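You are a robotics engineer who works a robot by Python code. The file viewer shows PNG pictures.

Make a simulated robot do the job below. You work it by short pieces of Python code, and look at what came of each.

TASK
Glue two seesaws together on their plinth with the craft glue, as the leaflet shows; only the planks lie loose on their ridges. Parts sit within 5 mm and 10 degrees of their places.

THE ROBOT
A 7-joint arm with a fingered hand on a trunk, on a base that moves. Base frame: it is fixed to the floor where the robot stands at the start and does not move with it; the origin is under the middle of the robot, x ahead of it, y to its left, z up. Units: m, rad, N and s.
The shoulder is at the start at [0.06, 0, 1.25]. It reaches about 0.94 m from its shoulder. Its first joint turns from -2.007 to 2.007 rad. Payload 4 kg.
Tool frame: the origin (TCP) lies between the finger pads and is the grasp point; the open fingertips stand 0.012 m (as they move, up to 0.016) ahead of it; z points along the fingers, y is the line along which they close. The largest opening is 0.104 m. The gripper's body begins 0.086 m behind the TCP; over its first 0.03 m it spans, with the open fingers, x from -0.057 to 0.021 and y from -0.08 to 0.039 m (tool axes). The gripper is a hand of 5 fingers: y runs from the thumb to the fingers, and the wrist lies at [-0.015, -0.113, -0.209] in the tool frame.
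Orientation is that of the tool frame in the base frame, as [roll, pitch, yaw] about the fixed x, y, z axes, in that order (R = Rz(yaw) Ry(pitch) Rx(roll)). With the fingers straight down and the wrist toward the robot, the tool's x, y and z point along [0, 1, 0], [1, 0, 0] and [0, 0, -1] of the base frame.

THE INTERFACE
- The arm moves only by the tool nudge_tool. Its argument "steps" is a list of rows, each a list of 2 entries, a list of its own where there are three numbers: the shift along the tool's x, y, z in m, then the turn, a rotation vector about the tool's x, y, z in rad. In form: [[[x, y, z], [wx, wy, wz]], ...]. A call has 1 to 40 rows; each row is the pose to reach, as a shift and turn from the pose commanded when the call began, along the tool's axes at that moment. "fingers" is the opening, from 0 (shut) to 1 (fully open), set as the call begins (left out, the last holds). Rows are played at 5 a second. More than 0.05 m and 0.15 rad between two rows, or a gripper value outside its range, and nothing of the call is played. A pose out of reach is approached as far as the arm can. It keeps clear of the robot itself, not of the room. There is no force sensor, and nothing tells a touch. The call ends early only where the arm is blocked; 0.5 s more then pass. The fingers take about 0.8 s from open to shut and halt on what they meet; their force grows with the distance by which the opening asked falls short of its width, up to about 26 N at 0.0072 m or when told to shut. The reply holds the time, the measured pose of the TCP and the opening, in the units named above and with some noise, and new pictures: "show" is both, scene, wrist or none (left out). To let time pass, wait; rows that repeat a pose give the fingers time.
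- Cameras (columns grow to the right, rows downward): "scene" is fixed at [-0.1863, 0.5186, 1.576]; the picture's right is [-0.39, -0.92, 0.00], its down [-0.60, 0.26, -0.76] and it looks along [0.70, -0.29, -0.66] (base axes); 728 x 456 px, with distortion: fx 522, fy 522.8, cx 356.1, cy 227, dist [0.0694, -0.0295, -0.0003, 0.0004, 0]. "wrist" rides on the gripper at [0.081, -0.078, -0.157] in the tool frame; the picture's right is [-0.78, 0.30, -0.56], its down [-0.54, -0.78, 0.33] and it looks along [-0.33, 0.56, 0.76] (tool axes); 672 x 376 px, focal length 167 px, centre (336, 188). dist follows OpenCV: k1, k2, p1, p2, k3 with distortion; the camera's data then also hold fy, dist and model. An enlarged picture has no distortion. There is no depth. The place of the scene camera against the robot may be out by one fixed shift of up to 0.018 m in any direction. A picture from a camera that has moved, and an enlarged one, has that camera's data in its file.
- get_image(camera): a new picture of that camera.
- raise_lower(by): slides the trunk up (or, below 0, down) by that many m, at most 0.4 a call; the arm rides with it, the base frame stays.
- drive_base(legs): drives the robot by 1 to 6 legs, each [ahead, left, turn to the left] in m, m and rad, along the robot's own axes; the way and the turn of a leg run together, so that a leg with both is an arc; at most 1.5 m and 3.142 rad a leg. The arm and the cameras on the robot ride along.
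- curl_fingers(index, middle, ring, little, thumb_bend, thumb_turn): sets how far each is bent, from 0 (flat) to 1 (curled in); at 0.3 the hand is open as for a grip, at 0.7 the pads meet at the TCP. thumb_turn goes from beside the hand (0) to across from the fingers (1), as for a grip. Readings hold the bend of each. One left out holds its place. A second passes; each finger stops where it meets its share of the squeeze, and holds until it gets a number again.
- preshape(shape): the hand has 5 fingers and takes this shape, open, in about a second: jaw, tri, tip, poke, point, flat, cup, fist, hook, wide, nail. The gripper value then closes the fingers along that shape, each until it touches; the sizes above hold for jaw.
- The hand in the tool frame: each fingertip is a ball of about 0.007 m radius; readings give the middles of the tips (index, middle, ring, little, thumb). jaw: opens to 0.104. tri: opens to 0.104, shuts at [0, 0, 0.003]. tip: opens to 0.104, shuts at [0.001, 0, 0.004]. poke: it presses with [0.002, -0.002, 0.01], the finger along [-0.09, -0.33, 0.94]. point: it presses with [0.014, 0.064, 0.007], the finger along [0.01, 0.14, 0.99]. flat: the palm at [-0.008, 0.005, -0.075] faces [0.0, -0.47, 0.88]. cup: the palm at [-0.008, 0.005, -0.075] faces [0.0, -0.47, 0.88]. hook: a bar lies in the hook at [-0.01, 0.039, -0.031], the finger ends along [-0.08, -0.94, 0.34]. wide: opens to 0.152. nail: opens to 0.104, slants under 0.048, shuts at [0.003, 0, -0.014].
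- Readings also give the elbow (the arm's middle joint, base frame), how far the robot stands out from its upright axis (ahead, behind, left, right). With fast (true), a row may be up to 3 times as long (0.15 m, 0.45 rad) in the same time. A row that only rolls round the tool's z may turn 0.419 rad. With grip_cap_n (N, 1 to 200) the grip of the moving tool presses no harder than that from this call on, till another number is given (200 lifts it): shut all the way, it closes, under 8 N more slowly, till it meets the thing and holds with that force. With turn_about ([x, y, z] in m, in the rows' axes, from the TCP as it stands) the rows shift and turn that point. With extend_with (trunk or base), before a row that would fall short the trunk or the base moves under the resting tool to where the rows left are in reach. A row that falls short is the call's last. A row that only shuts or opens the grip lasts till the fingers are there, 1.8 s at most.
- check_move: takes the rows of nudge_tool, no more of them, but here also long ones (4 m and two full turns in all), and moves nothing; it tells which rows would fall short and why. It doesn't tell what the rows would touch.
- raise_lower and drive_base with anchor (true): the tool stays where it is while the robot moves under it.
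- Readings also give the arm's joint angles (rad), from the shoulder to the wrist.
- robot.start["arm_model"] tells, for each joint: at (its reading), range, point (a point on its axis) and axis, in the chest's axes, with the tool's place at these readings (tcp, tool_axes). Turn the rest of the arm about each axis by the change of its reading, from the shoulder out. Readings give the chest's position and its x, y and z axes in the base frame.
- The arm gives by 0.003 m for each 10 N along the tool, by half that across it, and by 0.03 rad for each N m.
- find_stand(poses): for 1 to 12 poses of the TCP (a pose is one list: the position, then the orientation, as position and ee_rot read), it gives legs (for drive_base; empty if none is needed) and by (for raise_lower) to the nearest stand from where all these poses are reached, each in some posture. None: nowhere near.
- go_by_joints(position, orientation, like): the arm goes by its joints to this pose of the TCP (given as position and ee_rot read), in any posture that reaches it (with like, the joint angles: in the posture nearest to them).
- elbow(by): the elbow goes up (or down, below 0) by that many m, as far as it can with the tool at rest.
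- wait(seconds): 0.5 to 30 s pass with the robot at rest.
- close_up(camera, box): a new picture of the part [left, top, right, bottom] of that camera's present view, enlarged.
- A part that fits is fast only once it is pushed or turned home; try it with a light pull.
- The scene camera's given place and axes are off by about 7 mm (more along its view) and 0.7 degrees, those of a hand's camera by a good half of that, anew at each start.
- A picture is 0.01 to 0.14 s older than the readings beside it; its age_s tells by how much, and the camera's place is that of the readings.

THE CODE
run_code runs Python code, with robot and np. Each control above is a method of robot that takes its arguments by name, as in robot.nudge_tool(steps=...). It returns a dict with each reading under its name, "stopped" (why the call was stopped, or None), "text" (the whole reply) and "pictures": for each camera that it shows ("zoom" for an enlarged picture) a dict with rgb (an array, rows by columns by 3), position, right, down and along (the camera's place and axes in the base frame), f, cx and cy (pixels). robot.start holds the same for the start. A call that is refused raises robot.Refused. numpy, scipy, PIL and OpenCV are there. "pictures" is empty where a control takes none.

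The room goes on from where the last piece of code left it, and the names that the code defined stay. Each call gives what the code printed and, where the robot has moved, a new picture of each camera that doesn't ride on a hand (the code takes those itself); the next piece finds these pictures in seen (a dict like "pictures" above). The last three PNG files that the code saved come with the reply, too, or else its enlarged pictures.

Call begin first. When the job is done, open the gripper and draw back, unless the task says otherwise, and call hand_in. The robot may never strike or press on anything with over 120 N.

Request:
begin()

```text
The code runs in /workdir/runs/start0.
clock: 0.0
position: [0.4474, -0.1498, 1.0626]
ee_rot: [-3.139, 0.001, 1.573]
gripper_width: 0.1035
shape: jaw
bend: [0.3, 0.3, 0.3, 0.3, 0.3, 0.97]
fingertips: [[0.0056, 0.0586, 0.0032], [-0.0118, 0.0588, 0.0042], [-0.0269, 0.0591, -0.0004], [-0.043, 0.0574, -0.0192], [0.0002, -0.0587, 0.0017]]
joint angles: [0.23, 0.431, -0.354, 2.192, -1.447, -0.447, 1.061]
elbow: [0.2004, -0.0318, 1.5668]
trunk travel left (down, up): [-0.83, 0.16]
robot x, y, heading: [-0.0005, 0.001, 0.002]
stands out: [0.524, 0.276, 0.276, 0.276]
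chest position: [0.0016, -0.0, 1.2503]
chest axes: [[1.0, 0.0, -0.0011], [0.0, 1.0, -0.0002], [0.0011, 0.0002, 1.0]]
at 0 s; pictures: scene
```

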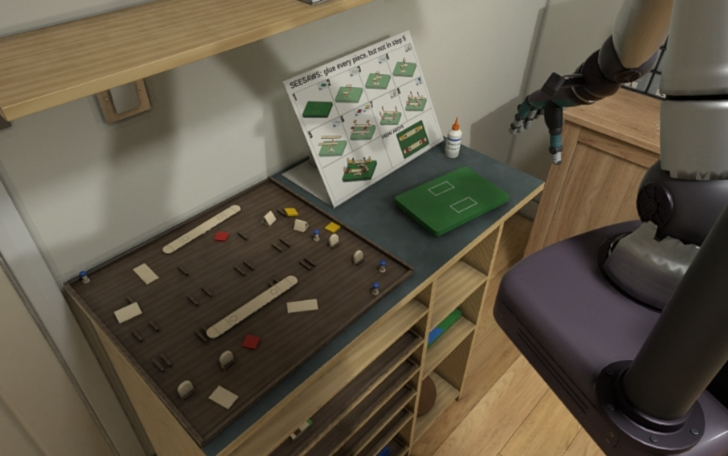

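```python
import numpy as np, cv2, time
from PIL import Image
print(robot.start.keys())
print(robot.start['arm_model'])
def save(p,name):
    Image.fromarray(p['rgb']).save(name)
r=robot.close_up(camera='scene',box=[275,25,455,210])
print(r['text']); 
z=r['pictures']['zoom']; print({k:v for k,v in z.items() if k!='rgb'}, z['rgb'].shape)
save(z,'leaf.png')
r=robot.get_image(camera='wrist'); save(r['pictures']['wrist'],'w.png')
print({k:v for k,v in r['pictures']['wrist'].items() if k!='rgb'})
```

```text
dict_keys(['stopped', 'text', 'clock', 'position', 'ee_rot', 'gripper_width', 'shape', 'bend', 'fingertips', 'joint angles', 'elbow', 'trunk travel left (down, up)', 'robot x, y, heading', 'stands out', 'chest position', 'chest axes', 'pictures', 'arm_model'])
{'at': [0.23038, 0.43057, -0.35413, 2.19178, -1.4467, -0.44733, 1.06064], 'range': [[-1.95477, 1.95477], [-0.31416, 2.70526], [-2.56563, 2.56563], [0.03491, 2.6529], [-2.86234, 2.86234], [-2.00713, 2.00713], [-3.00197, 3.00197]], 'point': [[0.0587, -0.0002, -0.0998], [0.0586, -0.0002, 0.0002], [0.1012, -0.0102, 0.0956], [0.2005, -0.0336, 0.3184], [0.2425, -0.0759, 0.2235], [0.3318, -0.1657, 0.022], [0.374, -0.1657, -0.0339]], 'axis': [[0.0011, 0.0002, -1.0], [0.2283, 0.9736, 0.0004], [0.4054, -0.0955, 0.9091], [0.521, 0.8413, -0.144], [0.375, -0.3772, -0.8468], [-0.6964, 0.4883, -0.5259], [0.6028, 0.0002, -0.7979]], 'slides': [False, False, False, False, False, False, False], 'tcp': [0.4455, -0.1506, -0.1871], 'tool_axes': [[-0.0001, 1.0, 0.0002], [1.0, 0.0001, 0.0012], [0.0012, 0.0002, -1.0]]}
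2.48 times; it has an f, cx and cy of its own
{'position': array([-0.1863,  0.5186,  1.576 ]), 'right': array([-0.3899, -0.9209,  0.    ]), 'down': array([-0.6033,  0.2554, -0.7555]), 'along': array([ 0.6957, -0.2945, -0.6551]), 'f': 1295.1, 'cx': 341.9, 'cy': 495.4, 'age_s': 0.038} (453, 728, 3)
{'position': array([ 0.3688, -0.0689,  1.2197]), 'right': array([ 0.2968, -0.7755,  0.5573]), 'down': array([-0.7769, -0.5355, -0.3313]), 'along': array([ 0.5553, -0.3347, -0.7613]), 'f': 167.2, 'cx': 336.0, 'cy': 188.0, 'age_s': 0.03}
at 0 s; pictures: leaf.png, w.png
```

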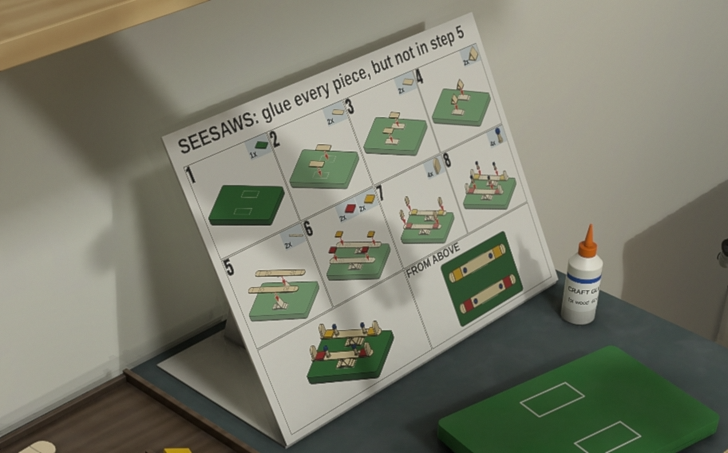

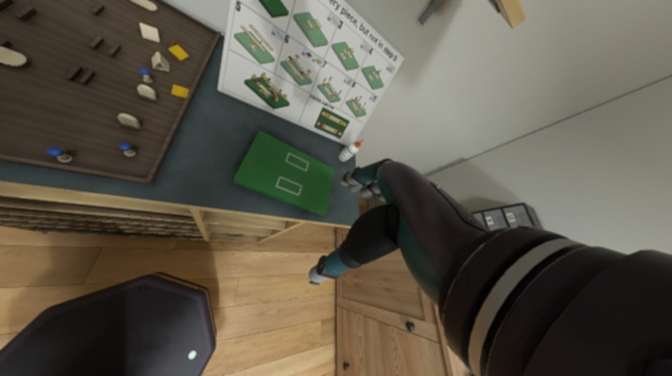

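```python
def zoom(box,name=None,cam='scene'):
    r=robot.close_up(camera=cam,box=[int(b) for b in box]); z=r['pictures']['zoom']
    if name: save(z,name)
    return z
zs=[]
for i,b in enumerate([[290,70,370,125],[350,40,430,95],[305,115,385,165]]):
    z=zoom(b,f'l{i}.png'); print(z['f'])
```

```text
4360.0
4379.4
4758.2
at 0 s; pictures: l0.png, l1.png, l2.png
```

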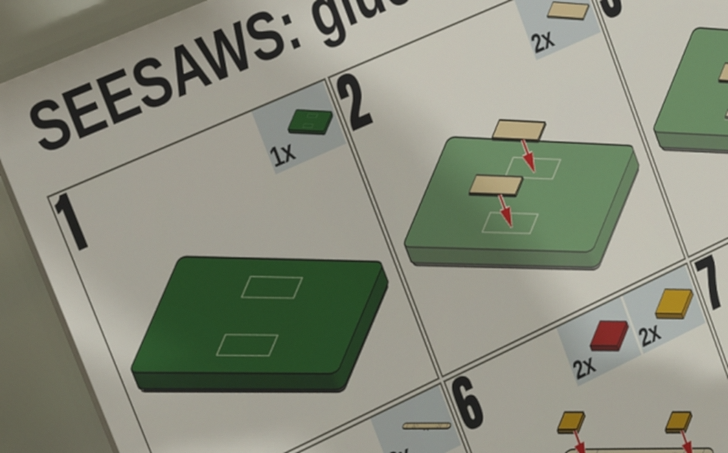

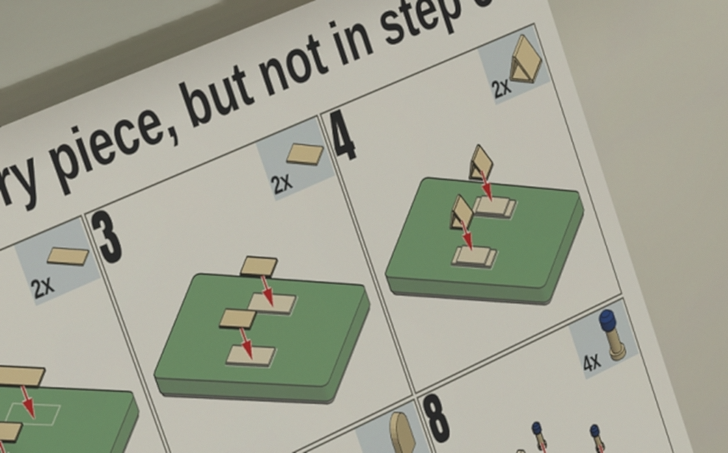

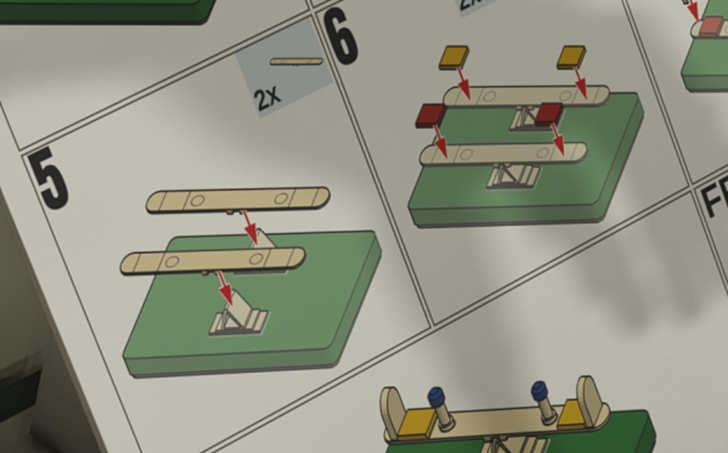

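```python
for i,b in enumerate([[360,85,440,135],[325,145,400,192],[378,115,450,165]]):
    z=zoom(b,f'l{i+3}.png'); print(z['f'])
```

```text
4767.8
5060.6
4759.6
at 0 s; pictures: l3.png, l4.png, l5.png
```

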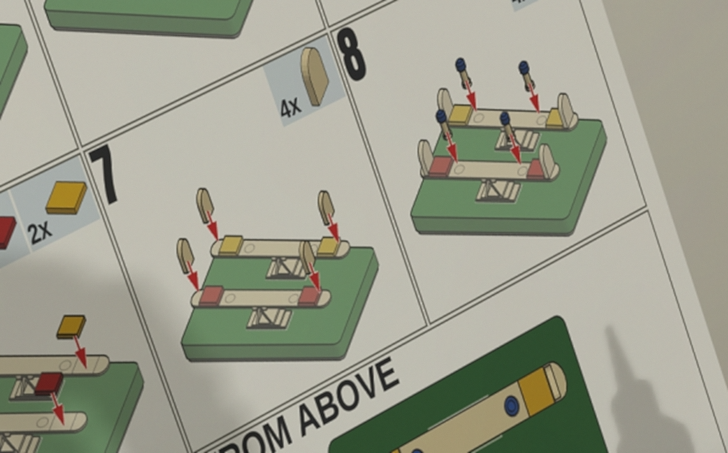

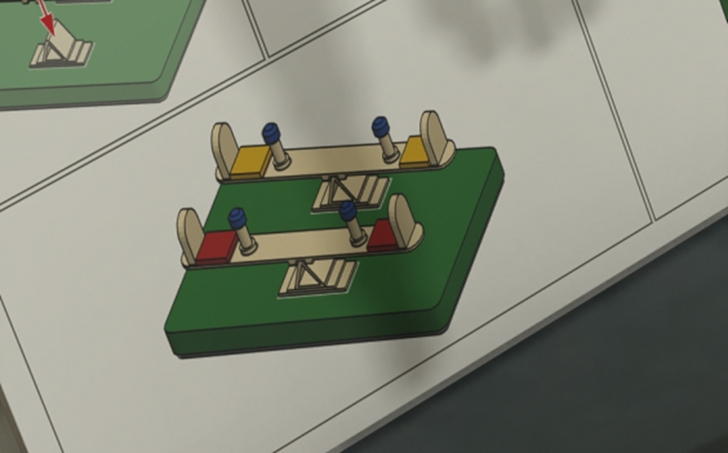

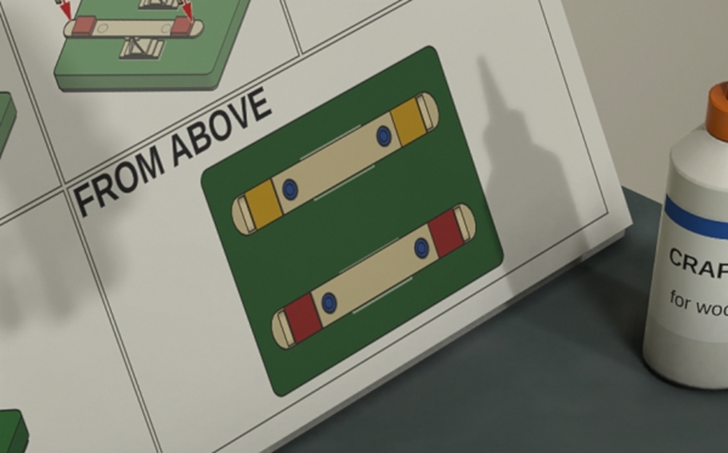

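```python
for i,b in enumerate([[250,190,400,300],[140,190,300,310],[60,255,220,370]]):
    z=zoom(b,f't{i}.png'); print(z['f'])
```

```text
2157.8
1978.9
2074.6
at 0 s; pictures: t0.png, t1.png, t2.png
```

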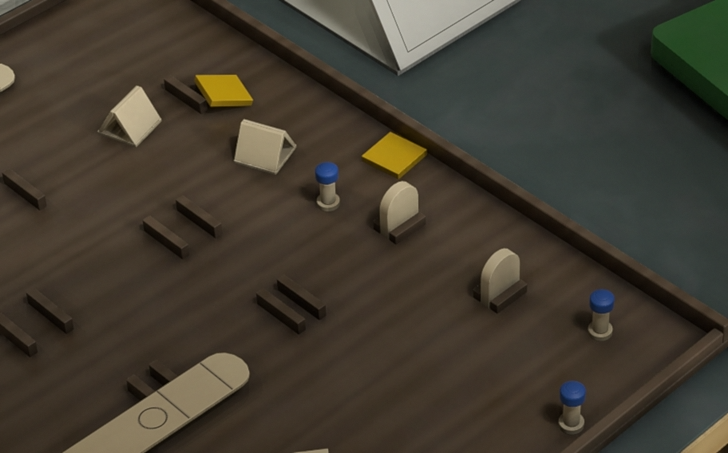

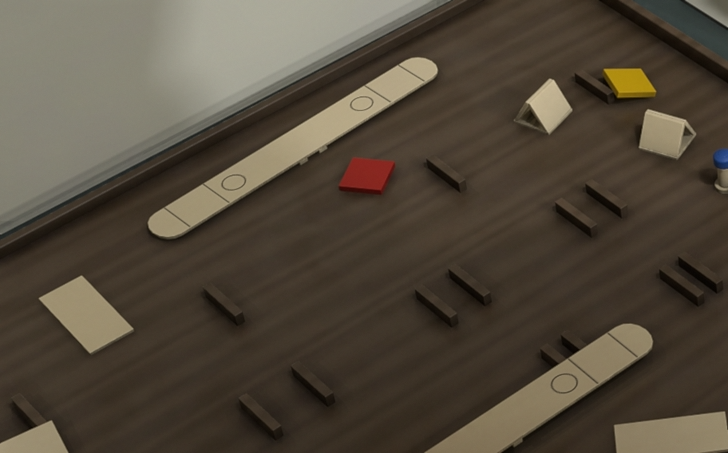

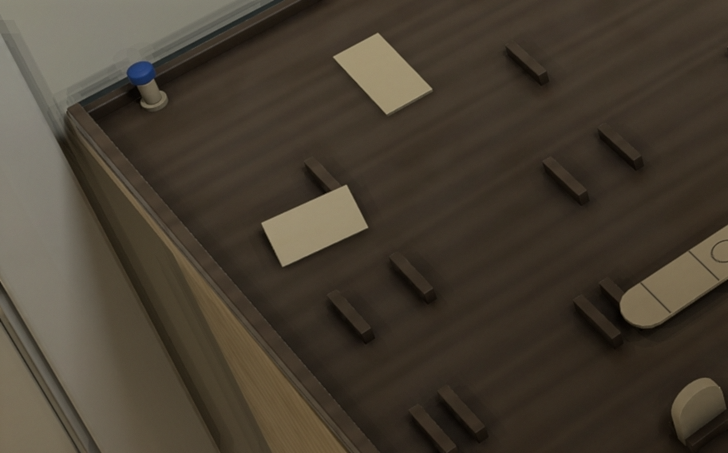

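```python
for i,b in enumerate([[140,320,300,430],[190,260,340,355],[385,105,525,245]]):
    z=zoom(b,f't{i+3}.png'); print(z['f'])
```

```text
2173.6
2504.7
1699.5
at 0 s; pictures: t3.png, t4.png, t5.png
```

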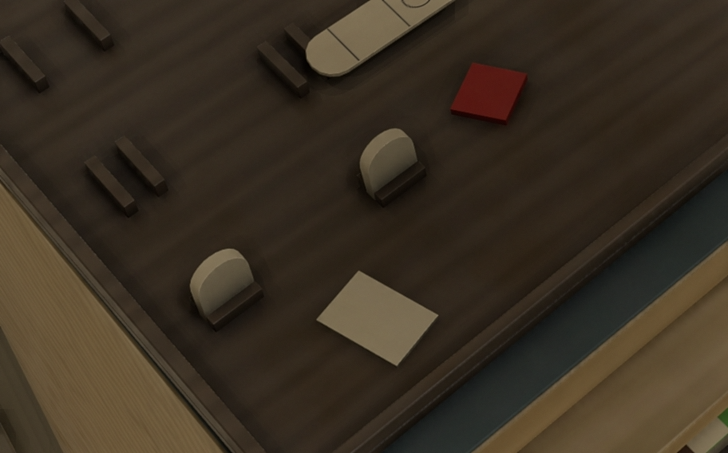

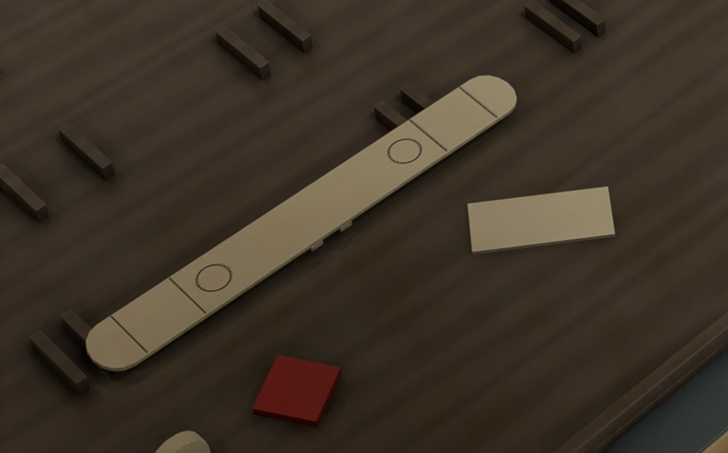

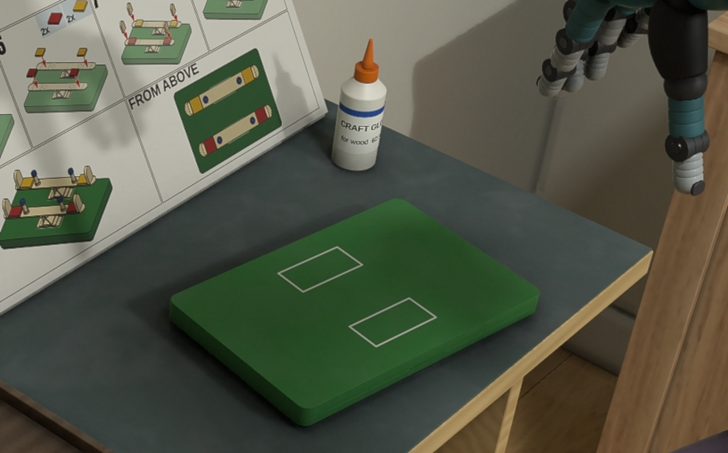

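```python
z=zoom([420,112,490,162],'b0.png')
z=zoom([255,200,345,250],'b1.png')
print(robot.start['text'])
print([m for m in dir(robot) if not m.startswith('_')])
print({k:v for k,v in robot.start['pictures']['scene'].items() if k!='rgb'})
```

```text
clock: 0.0
position: [0.4474, -0.1498, 1.0626]
ee_rot: [-3.139, 0.001, 1.573]
gripper_width: 0.1035
shape: jaw
bend: [0.3, 0.3, 0.3, 0.3, 0.3, 0.97]
fingertips: [[0.0056, 0.0586, 0.0032], [-0.0118, 0.0588, 0.0042], [-0.0269, 0.0591, -0.0004], [-0.043, 0.0574, -0.0192], [0.0002, -0.0587, 0.0017]]
joint angles: [0.23, 0.431, -0.354, 2.192, -1.447, -0.447, 1.061]
elbow: [0.2004, -0.0318, 1.5668]
trunk travel left (down, up): [-0.83, 0.16]
robot x, y, heading: [-0.0005, 0.001, 0.002]
stands out: [0.524, 0.276, 0.276, 0.276]
chest position: [0.0016, -0.0, 1.2503]
chest axes: [[1.0, 0.0, -0.0011], [0.0, 1.0, -0.0002], [0.0011, 0.0002, 1.0]]
['Refused', 'start']
{'position': array([-0.1863,  0.5186,  1.576 ]), 'right': array([-0.3899, -0.9209,  0.    ]), 'down': array([-0.6033,  0.2554, -0.7555]), 'along': array([ 0.6957, -0.2945, -0.6551]), 'f': 522.0, 'cx': 356.1, 'cy': 227.0, 'fy': 522.8, 'dist': array([ 0.0694, -0.0295, -0.0003,  0.0004,  0.    ]), 'model': 'radial', 'age_s': 0.038}
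at 0 s; pictures: b0.png, b1.png
```

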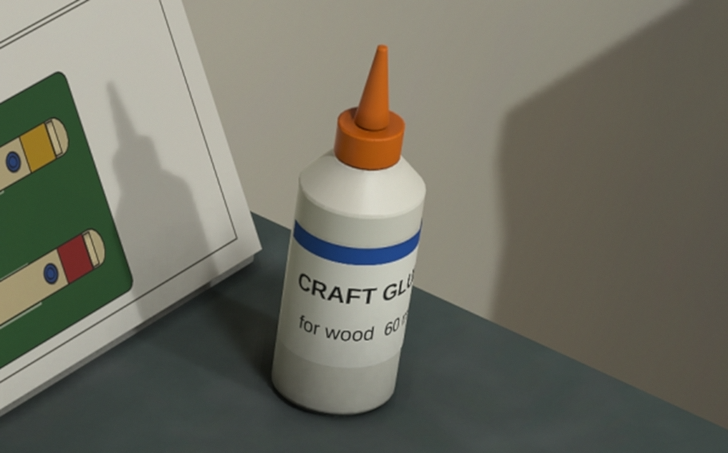

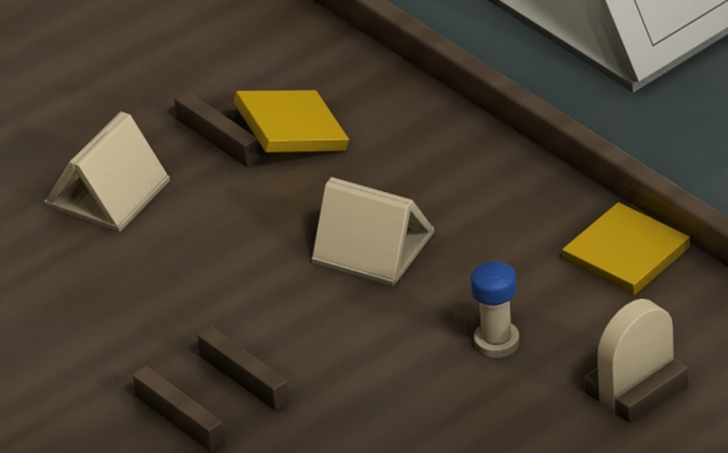

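```python
from scipy.spatial.transform import Rotation as Rot
from scipy.optimize import least_squares
np.set_printoptions(precision=4,suppress=True,linewidth=160)
def camR(p):
    M=np.stack([p['right'],p['down'],p['along']],1)
    U,_,Vt=np.linalg.svd(M); return U@Vt
def ray(p,u,v):
    if 'dist' in p:
        K=np.array([[p['f'],0,p['cx']],[0,p['fy'],p['cy']],[0,0,1]])
        x,y=cv2.undistortPoints(np.array([[[u,v]]],float),K,np.array(p['dist']))[0,0]
    else: x,y=(u-p['cx'])/p['f'],(v-p['cy'])/p['f']
    d=camR(p)@np.array([x,y,1]); return np.array(p['position'],float),d/np.linalg.norm(d)
def proj(p,P):
    P=np.atleast_2d(P); q=(P-p['position'])@camR(p)
    if 'dist' in p:
        K=np.array([[p['f'],0,p['cx']],[0,p['fy'],p['cy']],[0,0,1]])
        return cv2.projectPoints(q,np.zeros(3),np.zeros(3),K,np.array(p['dist']))[0][:,0]
    return np.stack([p['f']*q[:,0]/q[:,2]+p['cx'],p['f']*q[:,1]/q[:,2]+p['cy']],1)
def onz(p,u,v,z):
    o,d=ray(p,u,v); return o+d*(z-o[2])/d[2]
def tri(rays):
    A=np.zeros((3,3));b=np.zeros(3)
    for o,d in rays:
        M=np.eye(3)-np.outer(d,d);A+=M;b+=M@o
    P=np.linalg.solve(A,b)
    return P,[float(np.linalg.norm(np.cross(P-o,d))) for o,d in rays]
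zp=zoom([385,150,525,245],'p0.png')
wp=zoom([225,120,375,225],'p1.png','wrist')
print({k:v for k,v in zp.items() if k!='rgb'});print({k:v for k,v in wp.items() if k!='rgb'})
wt=zoom([40,0,230,190],'p2.png','wrist')
```

```text
{'position': array([-0.1863,  0.5186,  1.576 ]), 'right': array([-0.3899, -0.9209,  0.    ]), 'down': array([-0.6033,  0.2554, -0.7555]), 'along': array([ 0.6957, -0.2945, -0.6551]), 'f': 2498.3, 'cx': -106.3, 'cy': 367.3, 'age_s': 0.038}
{'position': array([ 0.3688, -0.0689,  1.2197]), 'right': array([ 0.2968, -0.7755,  0.5573]), 'down': array([-0.7769, -0.5355, -0.3313]), 'along': array([ 0.5553, -0.3347, -0.7613]), 'f': 598.6, 'cx': 464.9, 'cy': 243.5, 'age_s': 0.03}
at 0 s; pictures: p0.png, p1.png, p2.png
```

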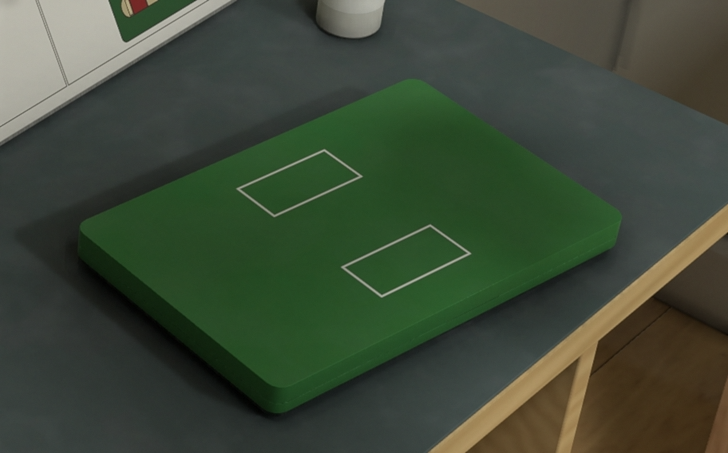

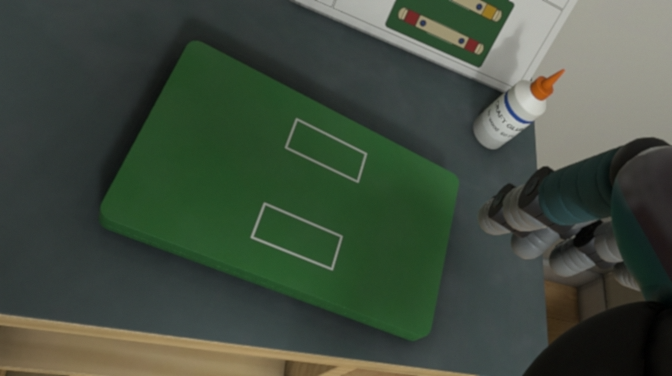

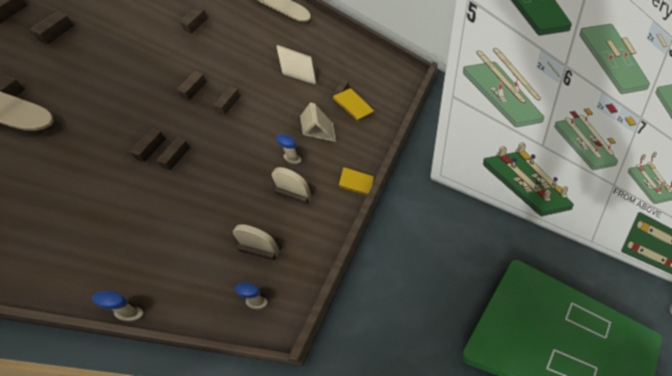

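```python
sc=[(237,189),(324,150),(362,176),(274,216),(342,267),(430,225),(470,254),(381,296)]
wc=[(297,119),(366,154),(359,182),(286,147),(265,204),(342,236),(333,269),(252,236)]
for a,b in zip(sc,wc):
    print(*tri([ray(zp,*a),ray(wp,*b)]))
S0=robot.start['pictures']['scene']
print('nozzle',tri([ray(S0,457.5,117.5),ray(wp,563,70)]))
for n,uv in dict(trayA=(272,178),trayB=(414,271),trayC=(203,447),trayD=(64,286),bottle=(452,153),leafL=(334,208),leafR=(443,140),tabcorner=(545,183)).items():
    print(n,onz(S0,*uv,0.88))
```

```text
[ 0.714  -0.0678  0.7735] [0.010545259132607992, 0.010545259132607855]
[ 0.7351 -0.1362  0.7646] [0.012203992235175109, 0.012203992235175196]
[ 0.7016 -0.1413  0.7681] [0.013371796117143167, 0.013371796117143196]
[ 0.6807 -0.0723  0.7774] [0.011542262414261177, 0.011542262414260951]
[ 0.6216 -0.0807  0.7836] [0.014123202322553586, 0.014123202322553692]
[ 0.6388 -0.1464  0.7784] [0.01564489926831202, 0.015644899268311935]
[ 0.6055 -0.1503  0.783 ] [0.01666904209922994, 0.016669042099229904]
[ 0.5897 -0.0845  0.7882] [0.014582248392282029, 0.014582248392282256]
nozzle (array([ 0.9552, -0.2856,  0.8141]), [0.00024367629611972817, 0.00024367629611988026])
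trayA [0.784  0.3157 0.88  ]
trayB [0.3966 0.1554 0.88  ]
trayC [0.215  0.5743 0.88  ]
trayD [0.6078 0.7446 0.88  ]
bottle [ 0.7137 -0.1145  0.88  ]
leafL [0.6278 0.2249 0.88  ]
leafR [ 0.7739 -0.1244  0.88  ]
tabcorner [ 0.5262 -0.2407  0.88  ]
at 0 s; pictures: none, as the robot has not moved
```

```python
def RofE(e): return Rot.from_euler('xyz',e).as_matrix()
def EofR(R): return Rot.from_matrix(R).as_euler('xyz')
def pose(r): return np.array(r['position']),RofE(r['ee_rot'])
r=robot.get_image(camera='wrist'); print(r.keys()); print(r['text'])
for i in range(6):
    r=robot.wait(seconds=0.5); w=robot.get_image(camera='wrist')['pictures']['wrist']
    print(r['clock'],r['position'],r['ee_rot'],r['robot x, y, heading'],w['position'],w['along'])
print(r['text'])
print(robot.check_move(steps=[[[0.3,0,0],[0,0,0]]])['text'])
```

```text
dict_keys(['stopped', 'text', 'taken', 'pictures'])
taken
0.5 [0.4473, -0.1501, 1.0631] [-3.139, 0.001, 1.573] [-0.0005, 0.001, 0.002] [ 0.3688 -0.0692  1.2202] [ 0.5544 -0.3347 -0.7619]
1.0 [0.4475, -0.1495, 1.0625] [-3.139, 0.001, 1.573] [-0.0005, 0.001, 0.002] [ 0.3691 -0.0686  1.2196] [ 0.5545 -0.3347 -0.7618]
1.5 [0.4475, -0.1495, 1.0624] [-3.139, 0.001, 1.573] [-0.0005, 0.001, 0.002] [ 0.3691 -0.0686  1.2196] [ 0.5544 -0.3347 -0.7619]
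2.0 [0.4475, -0.1495, 1.0625] [-3.139, 0.001, 1.573] [-0.0005, 0.001, 0.002] [ 0.3691 -0.0686  1.2196] [ 0.5545 -0.3348 -0.7619]
2.5 [0.4475, -0.1495, 1.0625] [-3.139, 0.001, 1.573] [-0.0005, 0.001, 0.002] [ 0.3691 -0.0686  1.2196] [ 0.5545 -0.3347 -0.7619]
3.1 [0.4475, -0.1495, 1.0625] [-3.139, 0.001, 1.573] [-0.0005, 0.001, 0.002] [ 0.3691 -0.0686  1.2196] [ 0.5545 -0.3348 -0.7619]
clock: 3.1
position: [0.4475, -0.1495, 1.0625]
ee_rot: [-3.139, 0.001, 1.573]
gripper_width: 0.1035
shape: jaw
bend: [0.3, 0.3, 0.3, 0.3, 0.3, 0.97]
fingertips: [[0.0056, 0.0586, 0.0032], [-0.0118, 0.0588, 0.0042], [-0.0269, 0.0591, -0.0004], [-0.043, 0.0574, -0.0192], [0.0002, -0.0587, 0.0017]]
joint angles: [0.229, 0.431, -0.354, 2.192, -1.449, -0.445, 1.063]
elbow: [0.2004, -0.0318, 1.5668]
trunk travel left (down, up): [-0.83, 0.16]
robot x, y, heading: [-0.0005, 0.001, 0.002]
stands out: [0.524, 0.276, 0.276, 0.276]
chest position: [0.0016, -0.0, 1.2503]
chest axes: [[1.0, 0.0, -0.0011], [0.0, 1.0, -0.0002], [0.0011, 0.0002, 1.0]]
every row is in reach
fingertips at the last pose, as now bent (base frame): [[0.505, 0.156, 1.059], [0.506, 0.139, 1.058], [0.506, 0.122, 1.062], [0.504, 0.107, 1.081], [0.388, 0.15, 1.06]]
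at 3 s; pictures: scene
```

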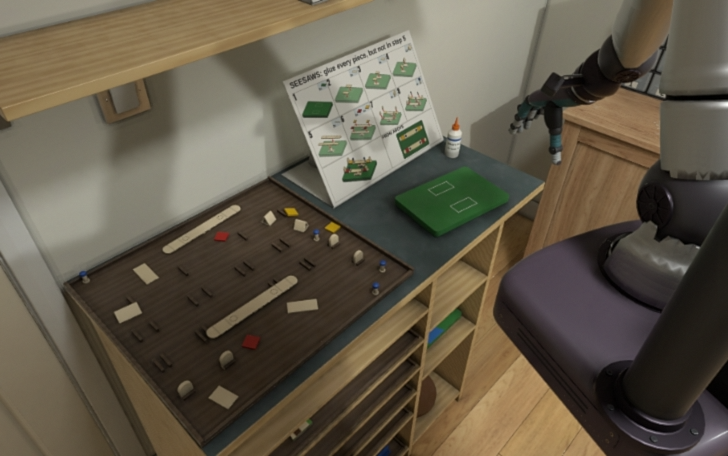

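```python
class St: pass
S=St(); S.r=r; S.p,S.R=pose(r); S.log=[]
def sync():
    r=robot.wait(seconds=0.5); S.r=r; S.p,S.R=pose(r); return r
def Rdown(yaw_deg):
    # fingers down; yaw = heading of tool y (thumb->fingers) in base frame
    return RofE([np.pi,0,np.pi/2+np.radians(yaw_deg)])
def rows_to(wps,p0,R0,step=0.035,ang=0.12):
    rows=[];pc,Rc=p0,R0
    for w in wps:
        p,R=np.array(w[0],float),w[1]
        st=w[2] if len(w)>2 else step
        rv=Rot.from_matrix(Rc.T@R).as_rotvec()
        n=max(1,int(np.ceil(np.linalg.norm(p-pc)/st-1e-6)),int(np.ceil(np.linalg.norm(rv)/ang-1e-6)))
        for i in range(1,n+1):
            rows.append((pc+(p-pc)*i/n,Rc@Rot.from_rotvec(rv*i/n).as_matrix()))
        pc,Rc=p,R
    return rows
def rel(rows,p0,R0):
    return [[(R0.T@(p-p0)).tolist(),Rot.from_matrix(R0.T@R).as_rotvec().tolist()] for p,R in rows]
class Stop(Exception): pass
def play(rows,**kw):
    while rows:
        ch,rows=rows[:40],rows[40:]
        r=robot.nudge_tool(steps=rel(ch,S.p,S.R),**kw); S.r=r
        kw.pop('fingers',None)
        pm,Rm=pose(r)
        if r['stopped']:
            print('STOPPED',r['stopped']); S.p,S.R=pm,Rm; raise Stop(r['text'])
        S.p,S.R=ch[-1]
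    return r
def err():
    pm,Rm=pose(S.r); return (pm-S.p)*1000,np.degrees(Rot.from_matrix(Rm@S.R.T).as_rotvec())
def path(wps,step=0.035,ang=0.12,**kw):
    return play(rows_to(wps,S.p,S.R,step,ang),**kw)
def go(p=None,R=None,step=0.035,ang=0.12,**kw):
    p=S.p if p is None else np.array(p,float); R=S.R if R is None else R
    return path([(p,R)],step,ang,**kw)
def chk(wps):
    rows=[(np.array(w[0],float),w[1]) for w in wps]
    return robot.check_move(steps=rel(rows,S.p,S.R))['text']
def st():
    r=S.r; e=err()
    print('t',r['clock'],'p',r['position'],'w',r['gripper_width'],'err mm',e[0].round(1),'deg',e[1].round(2),'\n  q',r['joint angles'],'elbow',r['elbow'],'trunk',r['trunk travel left (down, up)'],'base',r['robot x, y, heading'])
def wimg(name=None):
    w=robot.get_image(camera='wrist')['pictures']['wrist']
    if name: save(w,name)
    return w
print(np.round(Rdown(0),3))
w0=wimg()
go([0.45,0.15,1.06],Rdown(23)); st()
w1=wimg('w1.png')
print(S.r['text'])
```

```text
[[ 0.  1.  0.]
 [ 1. -0. -0.]
 [ 0.  0. -1.]]
t 6.2 p [0.448, 0.1498, 1.061] w 0.1035 err mm [-2.  -0.2  1. ] deg [-0.24 -0.32 -0.18] 
  q [-0.496, 0.386, -0.209, 2.251, -0.702, -0.182, 0.661] elbow [0.174, 0.0645, 1.5746] trunk [-0.83, 0.16] base [-0.0005, 0.001, 0.002]
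clock: 6.2
position: [0.448, 0.1498, 1.061]
ee_rot: [3.138, 0.006, 1.969]
gripper_width: 0.1035
shape: jaw
bend: [0.3, 0.3, 0.3, 0.3, 0.3, 0.97]
fingertips: [[0.0056, 0.0586, 0.0032], [-0.0118, 0.0588, 0.0042], [-0.0269, 0.0591, -0.0004], [-0.043, 0.0574, -0.0192], [0.0002, -0.0587, 0.0017]]
joint angles: [-0.496, 0.386, -0.209, 2.251, -0.702, -0.182, 0.661]
elbow: [0.174, 0.0645, 1.5746]
joints allow a turn about the tool's z of: [3.84, -0.175]
trunk travel left (down, up): [-0.83, 0.16]
robot x, y, heading: [-0.0005, 0.001, 0.002]
stands out: [0.527, 0.276, 0.276, 0.276]
chest position: [0.0021, 0.0002, 1.2505]
chest axes: [[1.0, 0.0, -0.001], [0.0, 1.0, -0.001], [0.001, 0.001, 1.0]]
at 6 s; pictures: scene, w1.png
```

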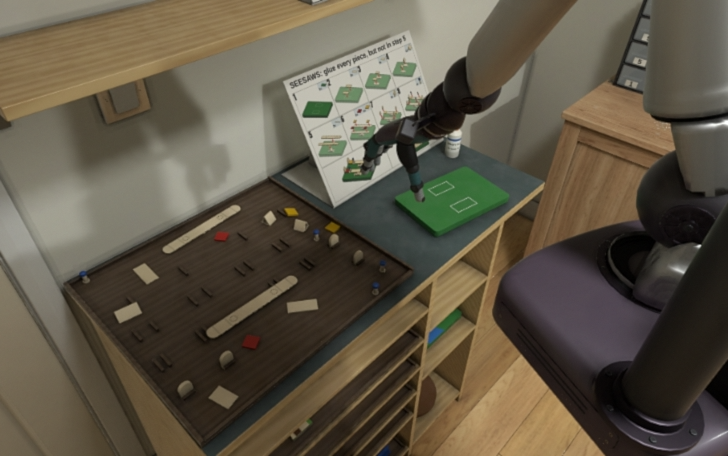

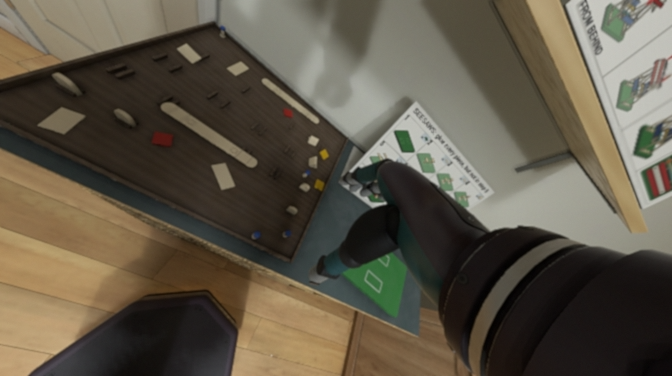

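```python
z=zoom([500,0,672,240],'sh.png','wrist')
z=zoom([200,0,420,60],'sh2.png')
```

```text
at 6 s; pictures: sh.png, sh2.png
```

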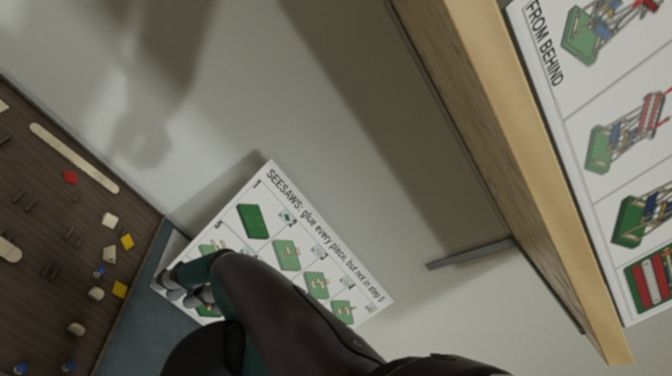

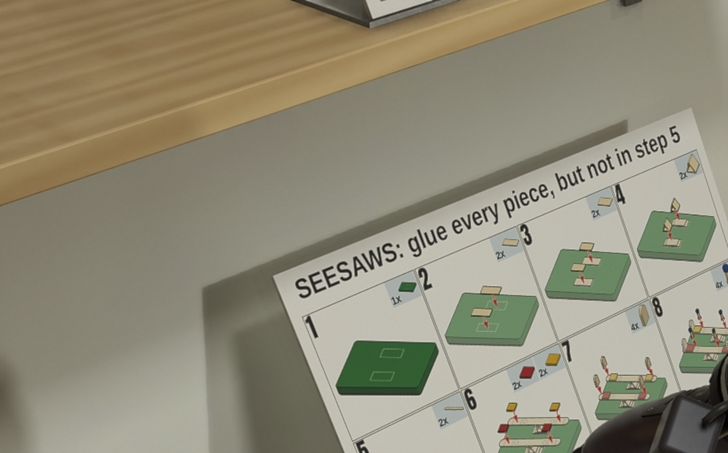

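```python
print('shelf corner',tri([ray(w0,515,27),ray(w1,642,233)]))
save(w0,'w0.png')
cal=[]
def wzoom(P,half=40,name=None,w=None):
    w=w or wimg()
    u,v=proj(w,P)[0]
    hw=half*672/376
    b=[max(0,u-hw),max(0,v-half),min(672,u+hw),min(376,v+half)]
    z=zoom(b,name,'wrist'); z['tcp']=pose(S.r); return z
PC=np.array([0.66,-0.11,0.78])
go([0.58,-0.16,0.95],Rdown(10)); sync(); st()
z=wzoom(PC,50,'c0.png'); cal.append(z)
w2=wimg('w2.png')
```

```text
shelf corner (array([ 0.8439, -0.2587,  1.2691]), [0.004768166776488992, 0.004768166776489363])
t 9.9 p [0.5799, -0.1624, 0.9503] w 0.1035 err mm [0. 0. 0.] deg [0. 0. 0.] 
  q [0.26, 0.935, -0.244, 1.7, -1.408, -0.508, 1.021] elbow [0.3309, -0.0706, 1.4585] trunk [-0.83, 0.16] base [-0.0005, 0.001, 0.002]
at 10 s; pictures: scene, w0.png, c0.png, w2.png
```

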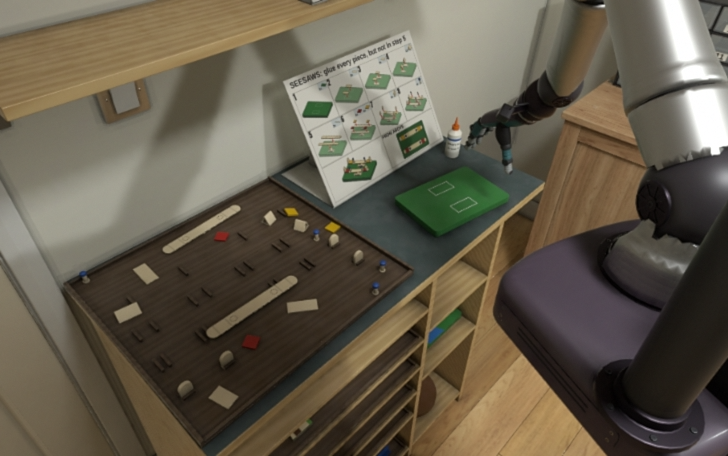

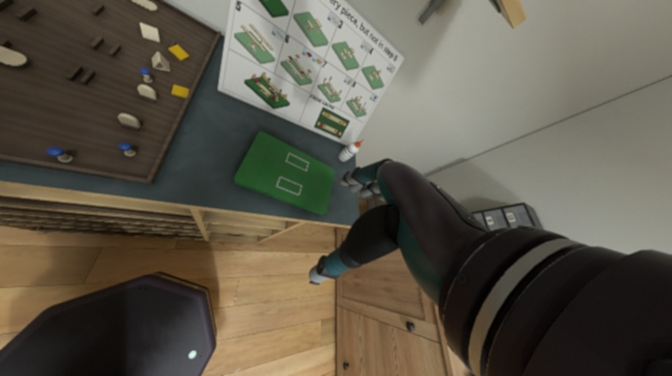

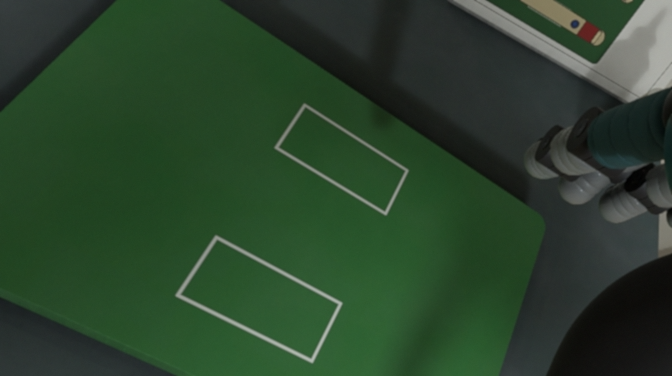

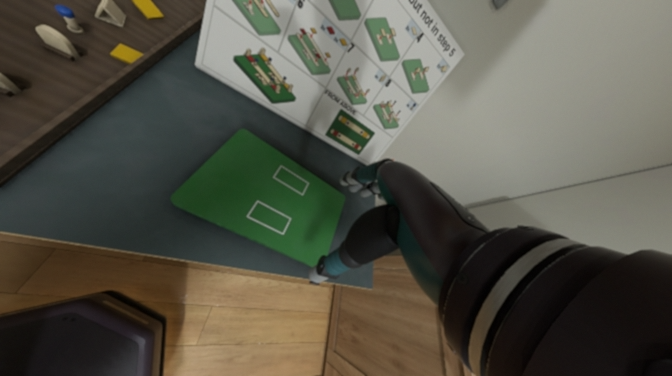

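```python
from scipy.ndimage import map_coordinates, gaussian_filter
def fitline(pts):
    pts=np.array(pts)
    for it in range(3):
        c=pts.mean(0);_,_,Vt=np.linalg.svd(pts-c);n=Vt[1]
        d=np.abs((pts-c)@n); keep=d<max(0.4,2.5*np.median(d))
        if keep.sum()>=4: pts=pts[keep]
    return n,n@c
def inter(l1,l2): return np.linalg.solve(np.array([l1[0],l2[0]]),[l1[1],l2[1]])
def white_quad(z,q,W=9):
    g=z['rgb'][:,:,0].astype(float)+z['rgb'][:,:,2]
    q=np.array(q,float)
    for it,Wd in enumerate([W,6,5]):
        L=[]
        for i in range(4):
            a,b=q[i],q[(i+1)%4];t=(b-a)/np.linalg.norm(b-a);n=np.array([-t[1],t[0]]);pts=[]
            s=np.arange(-Wd,Wd+.01,.25)
            for f in np.linspace(.2,.8,25):
                c=a+(b-a)*f;P=c+s[:,None]*n
                v=map_coordinates(g,[P[:,1],P[:,0]],order=1,mode='nearest')
                w=np.clip(v-(v.min()+0.4*(v.max()-v.min())),0,None)
                if w.sum()>0: pts.append(c+n*(w@s)/w.sum())
            L.append(fitline(pts))
        q=np.array([inter(L[i-1],L[i]) for i in range(4)])
    return q
def both(z,uv,W=9): return np.vstack([white_quad(z,uv[:4],W),white_quad(z,uv[4:],W)])
wp['uv']=both(wp,wc); zp['uv']=both(zp,sc)
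cal[0]['uv']=both(cal[0],[(305,104),(408,171),(387,214),(276,148),(216,237),(342,303),(313,361),(177,295)])
cal.insert(0,wp)
X=np.array([tri([ray(c,*c['uv'][i]) for c in cal])[0] for i in range(8)]);print(X)
def view(p,R,name=None):
    go(p,R); sync(); 
    z=wzoom(X.mean(0),55,name); cal.append(z); return z
def tilt(R,axis,deg): return Rot.from_rotvec(np.radians(deg)*np.array(axis,float)/np.linalg.norm(axis)).as_matrix()@R
for i,(p,R) in enumerate([([0.66,-0.17,0.88],Rdown(10)),([0.66,-0.20,0.88],Rdown(-30)),([0.60,-0.2,0.88],Rdown(-70))]):
    print(chk([(p,R)])[:80])
    z=view(p,R,f'c{i+1}.png'); st()
    print(proj(z,X).round(0).tolist())
```

```text
[[ 0.6466 -0.0707  0.8479]
 [ 0.656  -0.126   0.8495]
 [ 0.6323 -0.1313  0.8459]
 [ 0.6216 -0.0754  0.8462]
 [ 0.5756 -0.0841  0.8435]
 [ 0.5866 -0.1406  0.8425]
 [ 0.5607 -0.1457  0.8415]
 [ 0.5498 -0.0889  0.8423]]
every row is in reach
fingertips at the last pose, as now bent (base frame): [[0
t 12.0 p [0.66, -0.1695, 0.8821] w 0.1039 err mm [0. 0. 0.] deg [0. 0. 0.] 
  q [0.244, 1.216, -0.236, 1.326, -1.506, -0.475, 1.22] elbow [0.3789, -0.079, 1.3704] trunk [-0.83, 0.16] base [-0.0005, 0.001, 0.002]
[[342.0, 8.0], [493.0, 96.0], [460.0, 161.0], [292.0, 74.0], [179.0, 224.0], [386.0, 306.0], [334.0, 407.0], [97.0, 332.0]]
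every row is in reach
fingertips at the last pose, as now bent (base frame): [[0
t 14.2 p [0.6604, -0.1992, 0.8795] w 0.1039 err mm [0. 0. 0.] deg [0. 0. 0.] 
  q [0.099, 1.215, -0.316, 1.381, -0.878, -0.084, 1.302] elbow [0.3851, -0.0338, 1.3737] trunk [-0.83, 0.16] base [-0.0005, 0.001, 0.002]
[[171.0, 33.0], [420.0, -23.0], [436.0, 59.0], [183.0, 143.0], [207.0, 363.0], [468.0, 225.0], [487.0, 327.0], [221.0, 499.0]]
every row is in reach
fingertips at the last pose, as now bent (base frame): [[0
t 17.2 p [0.5991, -0.1994, 0.8793] w 0.1039 err mm [0. 0. 0.] deg [0. 0. 0.] 
  q [-0.145, 1.234, -0.501, 1.468, -0.517, 0.286, 1.728] elbow [0.3887, 0.0477, 1.3656] trunk [-0.83, 0.16] base [-0.0005, 0.001, 0.002]
[[64.0, 212.0], [266.0, -1.0], [338.0, 47.0], [168.0, 265.0], [333.0, 351.0], [459.0, 130.0], [520.0, 172.0], [414.0, 393.0]]
at 17 s; pictures: scene, c1.png, c2.png, c3.png
```

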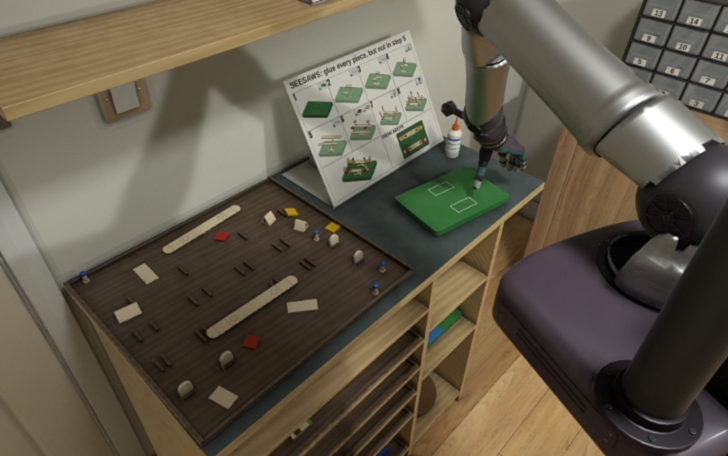

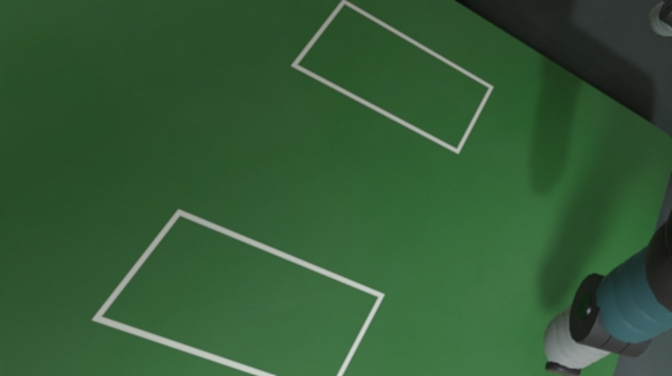

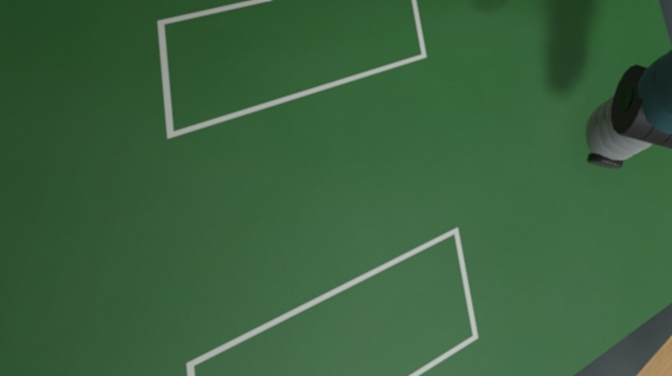

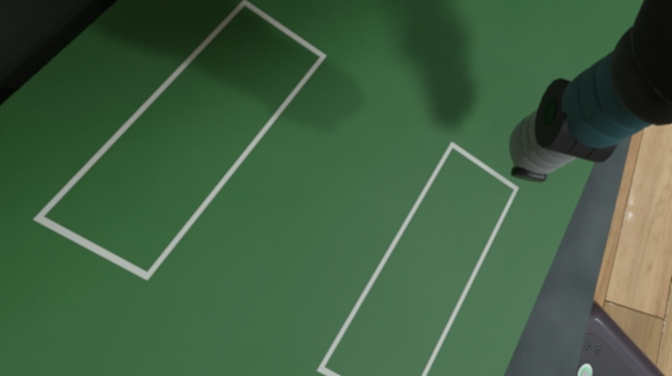

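```python
cal=cal[:2]
def view(p,R,name=None):
    go(p,R); sync(); w=wimg()
    uv=proj(w,X); lo=uv.min(0)-10; hi=uv.max(0)+10
    z=zoom([max(0,lo[0]),max(0,lo[1]),min(672,hi[0]),min(376,hi[1])],name,'wrist'); z['tcp']=pose(S.r)
    z['uv']=both(z,proj(z,X),W=25); cal.append(z); return z
def draw(z,pts,name,col=(255,0,0),closed=None):
    im=z['rgb'].copy()
    for u,v in pts: cv2.circle(im,(int(round(u*16)),int(round(v*16))),3*16,col,1,cv2.LINE_AA,4)
    Image.fromarray(im).save(name); return im
ims=[]
for i,(p,R) in enumerate([([0.58,-0.2,0.93],Rdown(-70)),([0.56,-0.16,0.96],Rdown(-100)),([0.62,-0.2,0.93],Rdown(-30)),([0.62,-0.17,0.93],Rdown(15)),([0.56,-0.14,0.92],Rdown(0))]):
    t=chk([(p,R)]); 
    if not t.startswith('every'): print(t); continue
    z=view(p,R); ims.append(draw(z,z['uv'],'tmp.jpg')); st()
Image.fromarray(np.vstack([np.hstack(ims[:2]),np.hstack(ims[2:4])])).save('m.png')
```

```text
t 18.7 p [0.5797, -0.1987, 0.9295] w 0.1039 err mm [0. 0. 0.] deg [0. 0. 0.] 
  q [-0.157, 1.08, -0.508, 1.597, -0.524, 0.298, 1.667] elbow [0.3671, 0.0488, 1.413] trunk [-0.83, 0.16] base [-0.0005, 0.001, 0.002]
t 20.8 p [0.5604, -0.161, 0.9599] w 0.1039 err mm [0. 0. 0.] deg [0. 0. 0.] 
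  q [-0.258, 1.051, -0.52, 1.504, -0.283, 0.761, 1.922] elbow [0.3547, 0.0773, 1.4234] trunk [-0.83, 0.16] base [-0.0005, 0.001, 0.002]
t 24.0 p [0.6207, -0.2011, 0.9309] w 0.1039 err mm [0. 0. 0.] deg [0. 0. 0.] 
  q [0.08, 1.04, -0.353, 1.583, -0.869, -0.113, 1.255] elbow [0.3609, -0.023, 1.4258] trunk [-0.83, 0.16] base [-0.0005, 0.001, 0.002]
t 26.4 p [0.6179, -0.1701, 0.9295] w 0.1039 err mm [0. 0. 0.] deg [0. 0. 0.] 
  q [0.269, 1.061, -0.255, 1.497, -1.564, -0.571, 1.148] elbow [0.3539, -0.0833, 1.4176] trunk [-0.83, 0.16] base [-0.0005, 0.001, 0.002]
t 28.0 p [0.5618, -0.1392, 0.92] w 0.1039 err mm [0. 0. 0.] deg [0. 0. 0.] 
  q [0.175, 0.972, -0.255, 1.806, -0.935, -0.457, 0.75] elbow [0.3461, -0.0482, 1.4474] trunk [-0.83, 0.16] base [-0.0005, 0.001, 0.002]
at 28 s; pictures: scene, m.png
```

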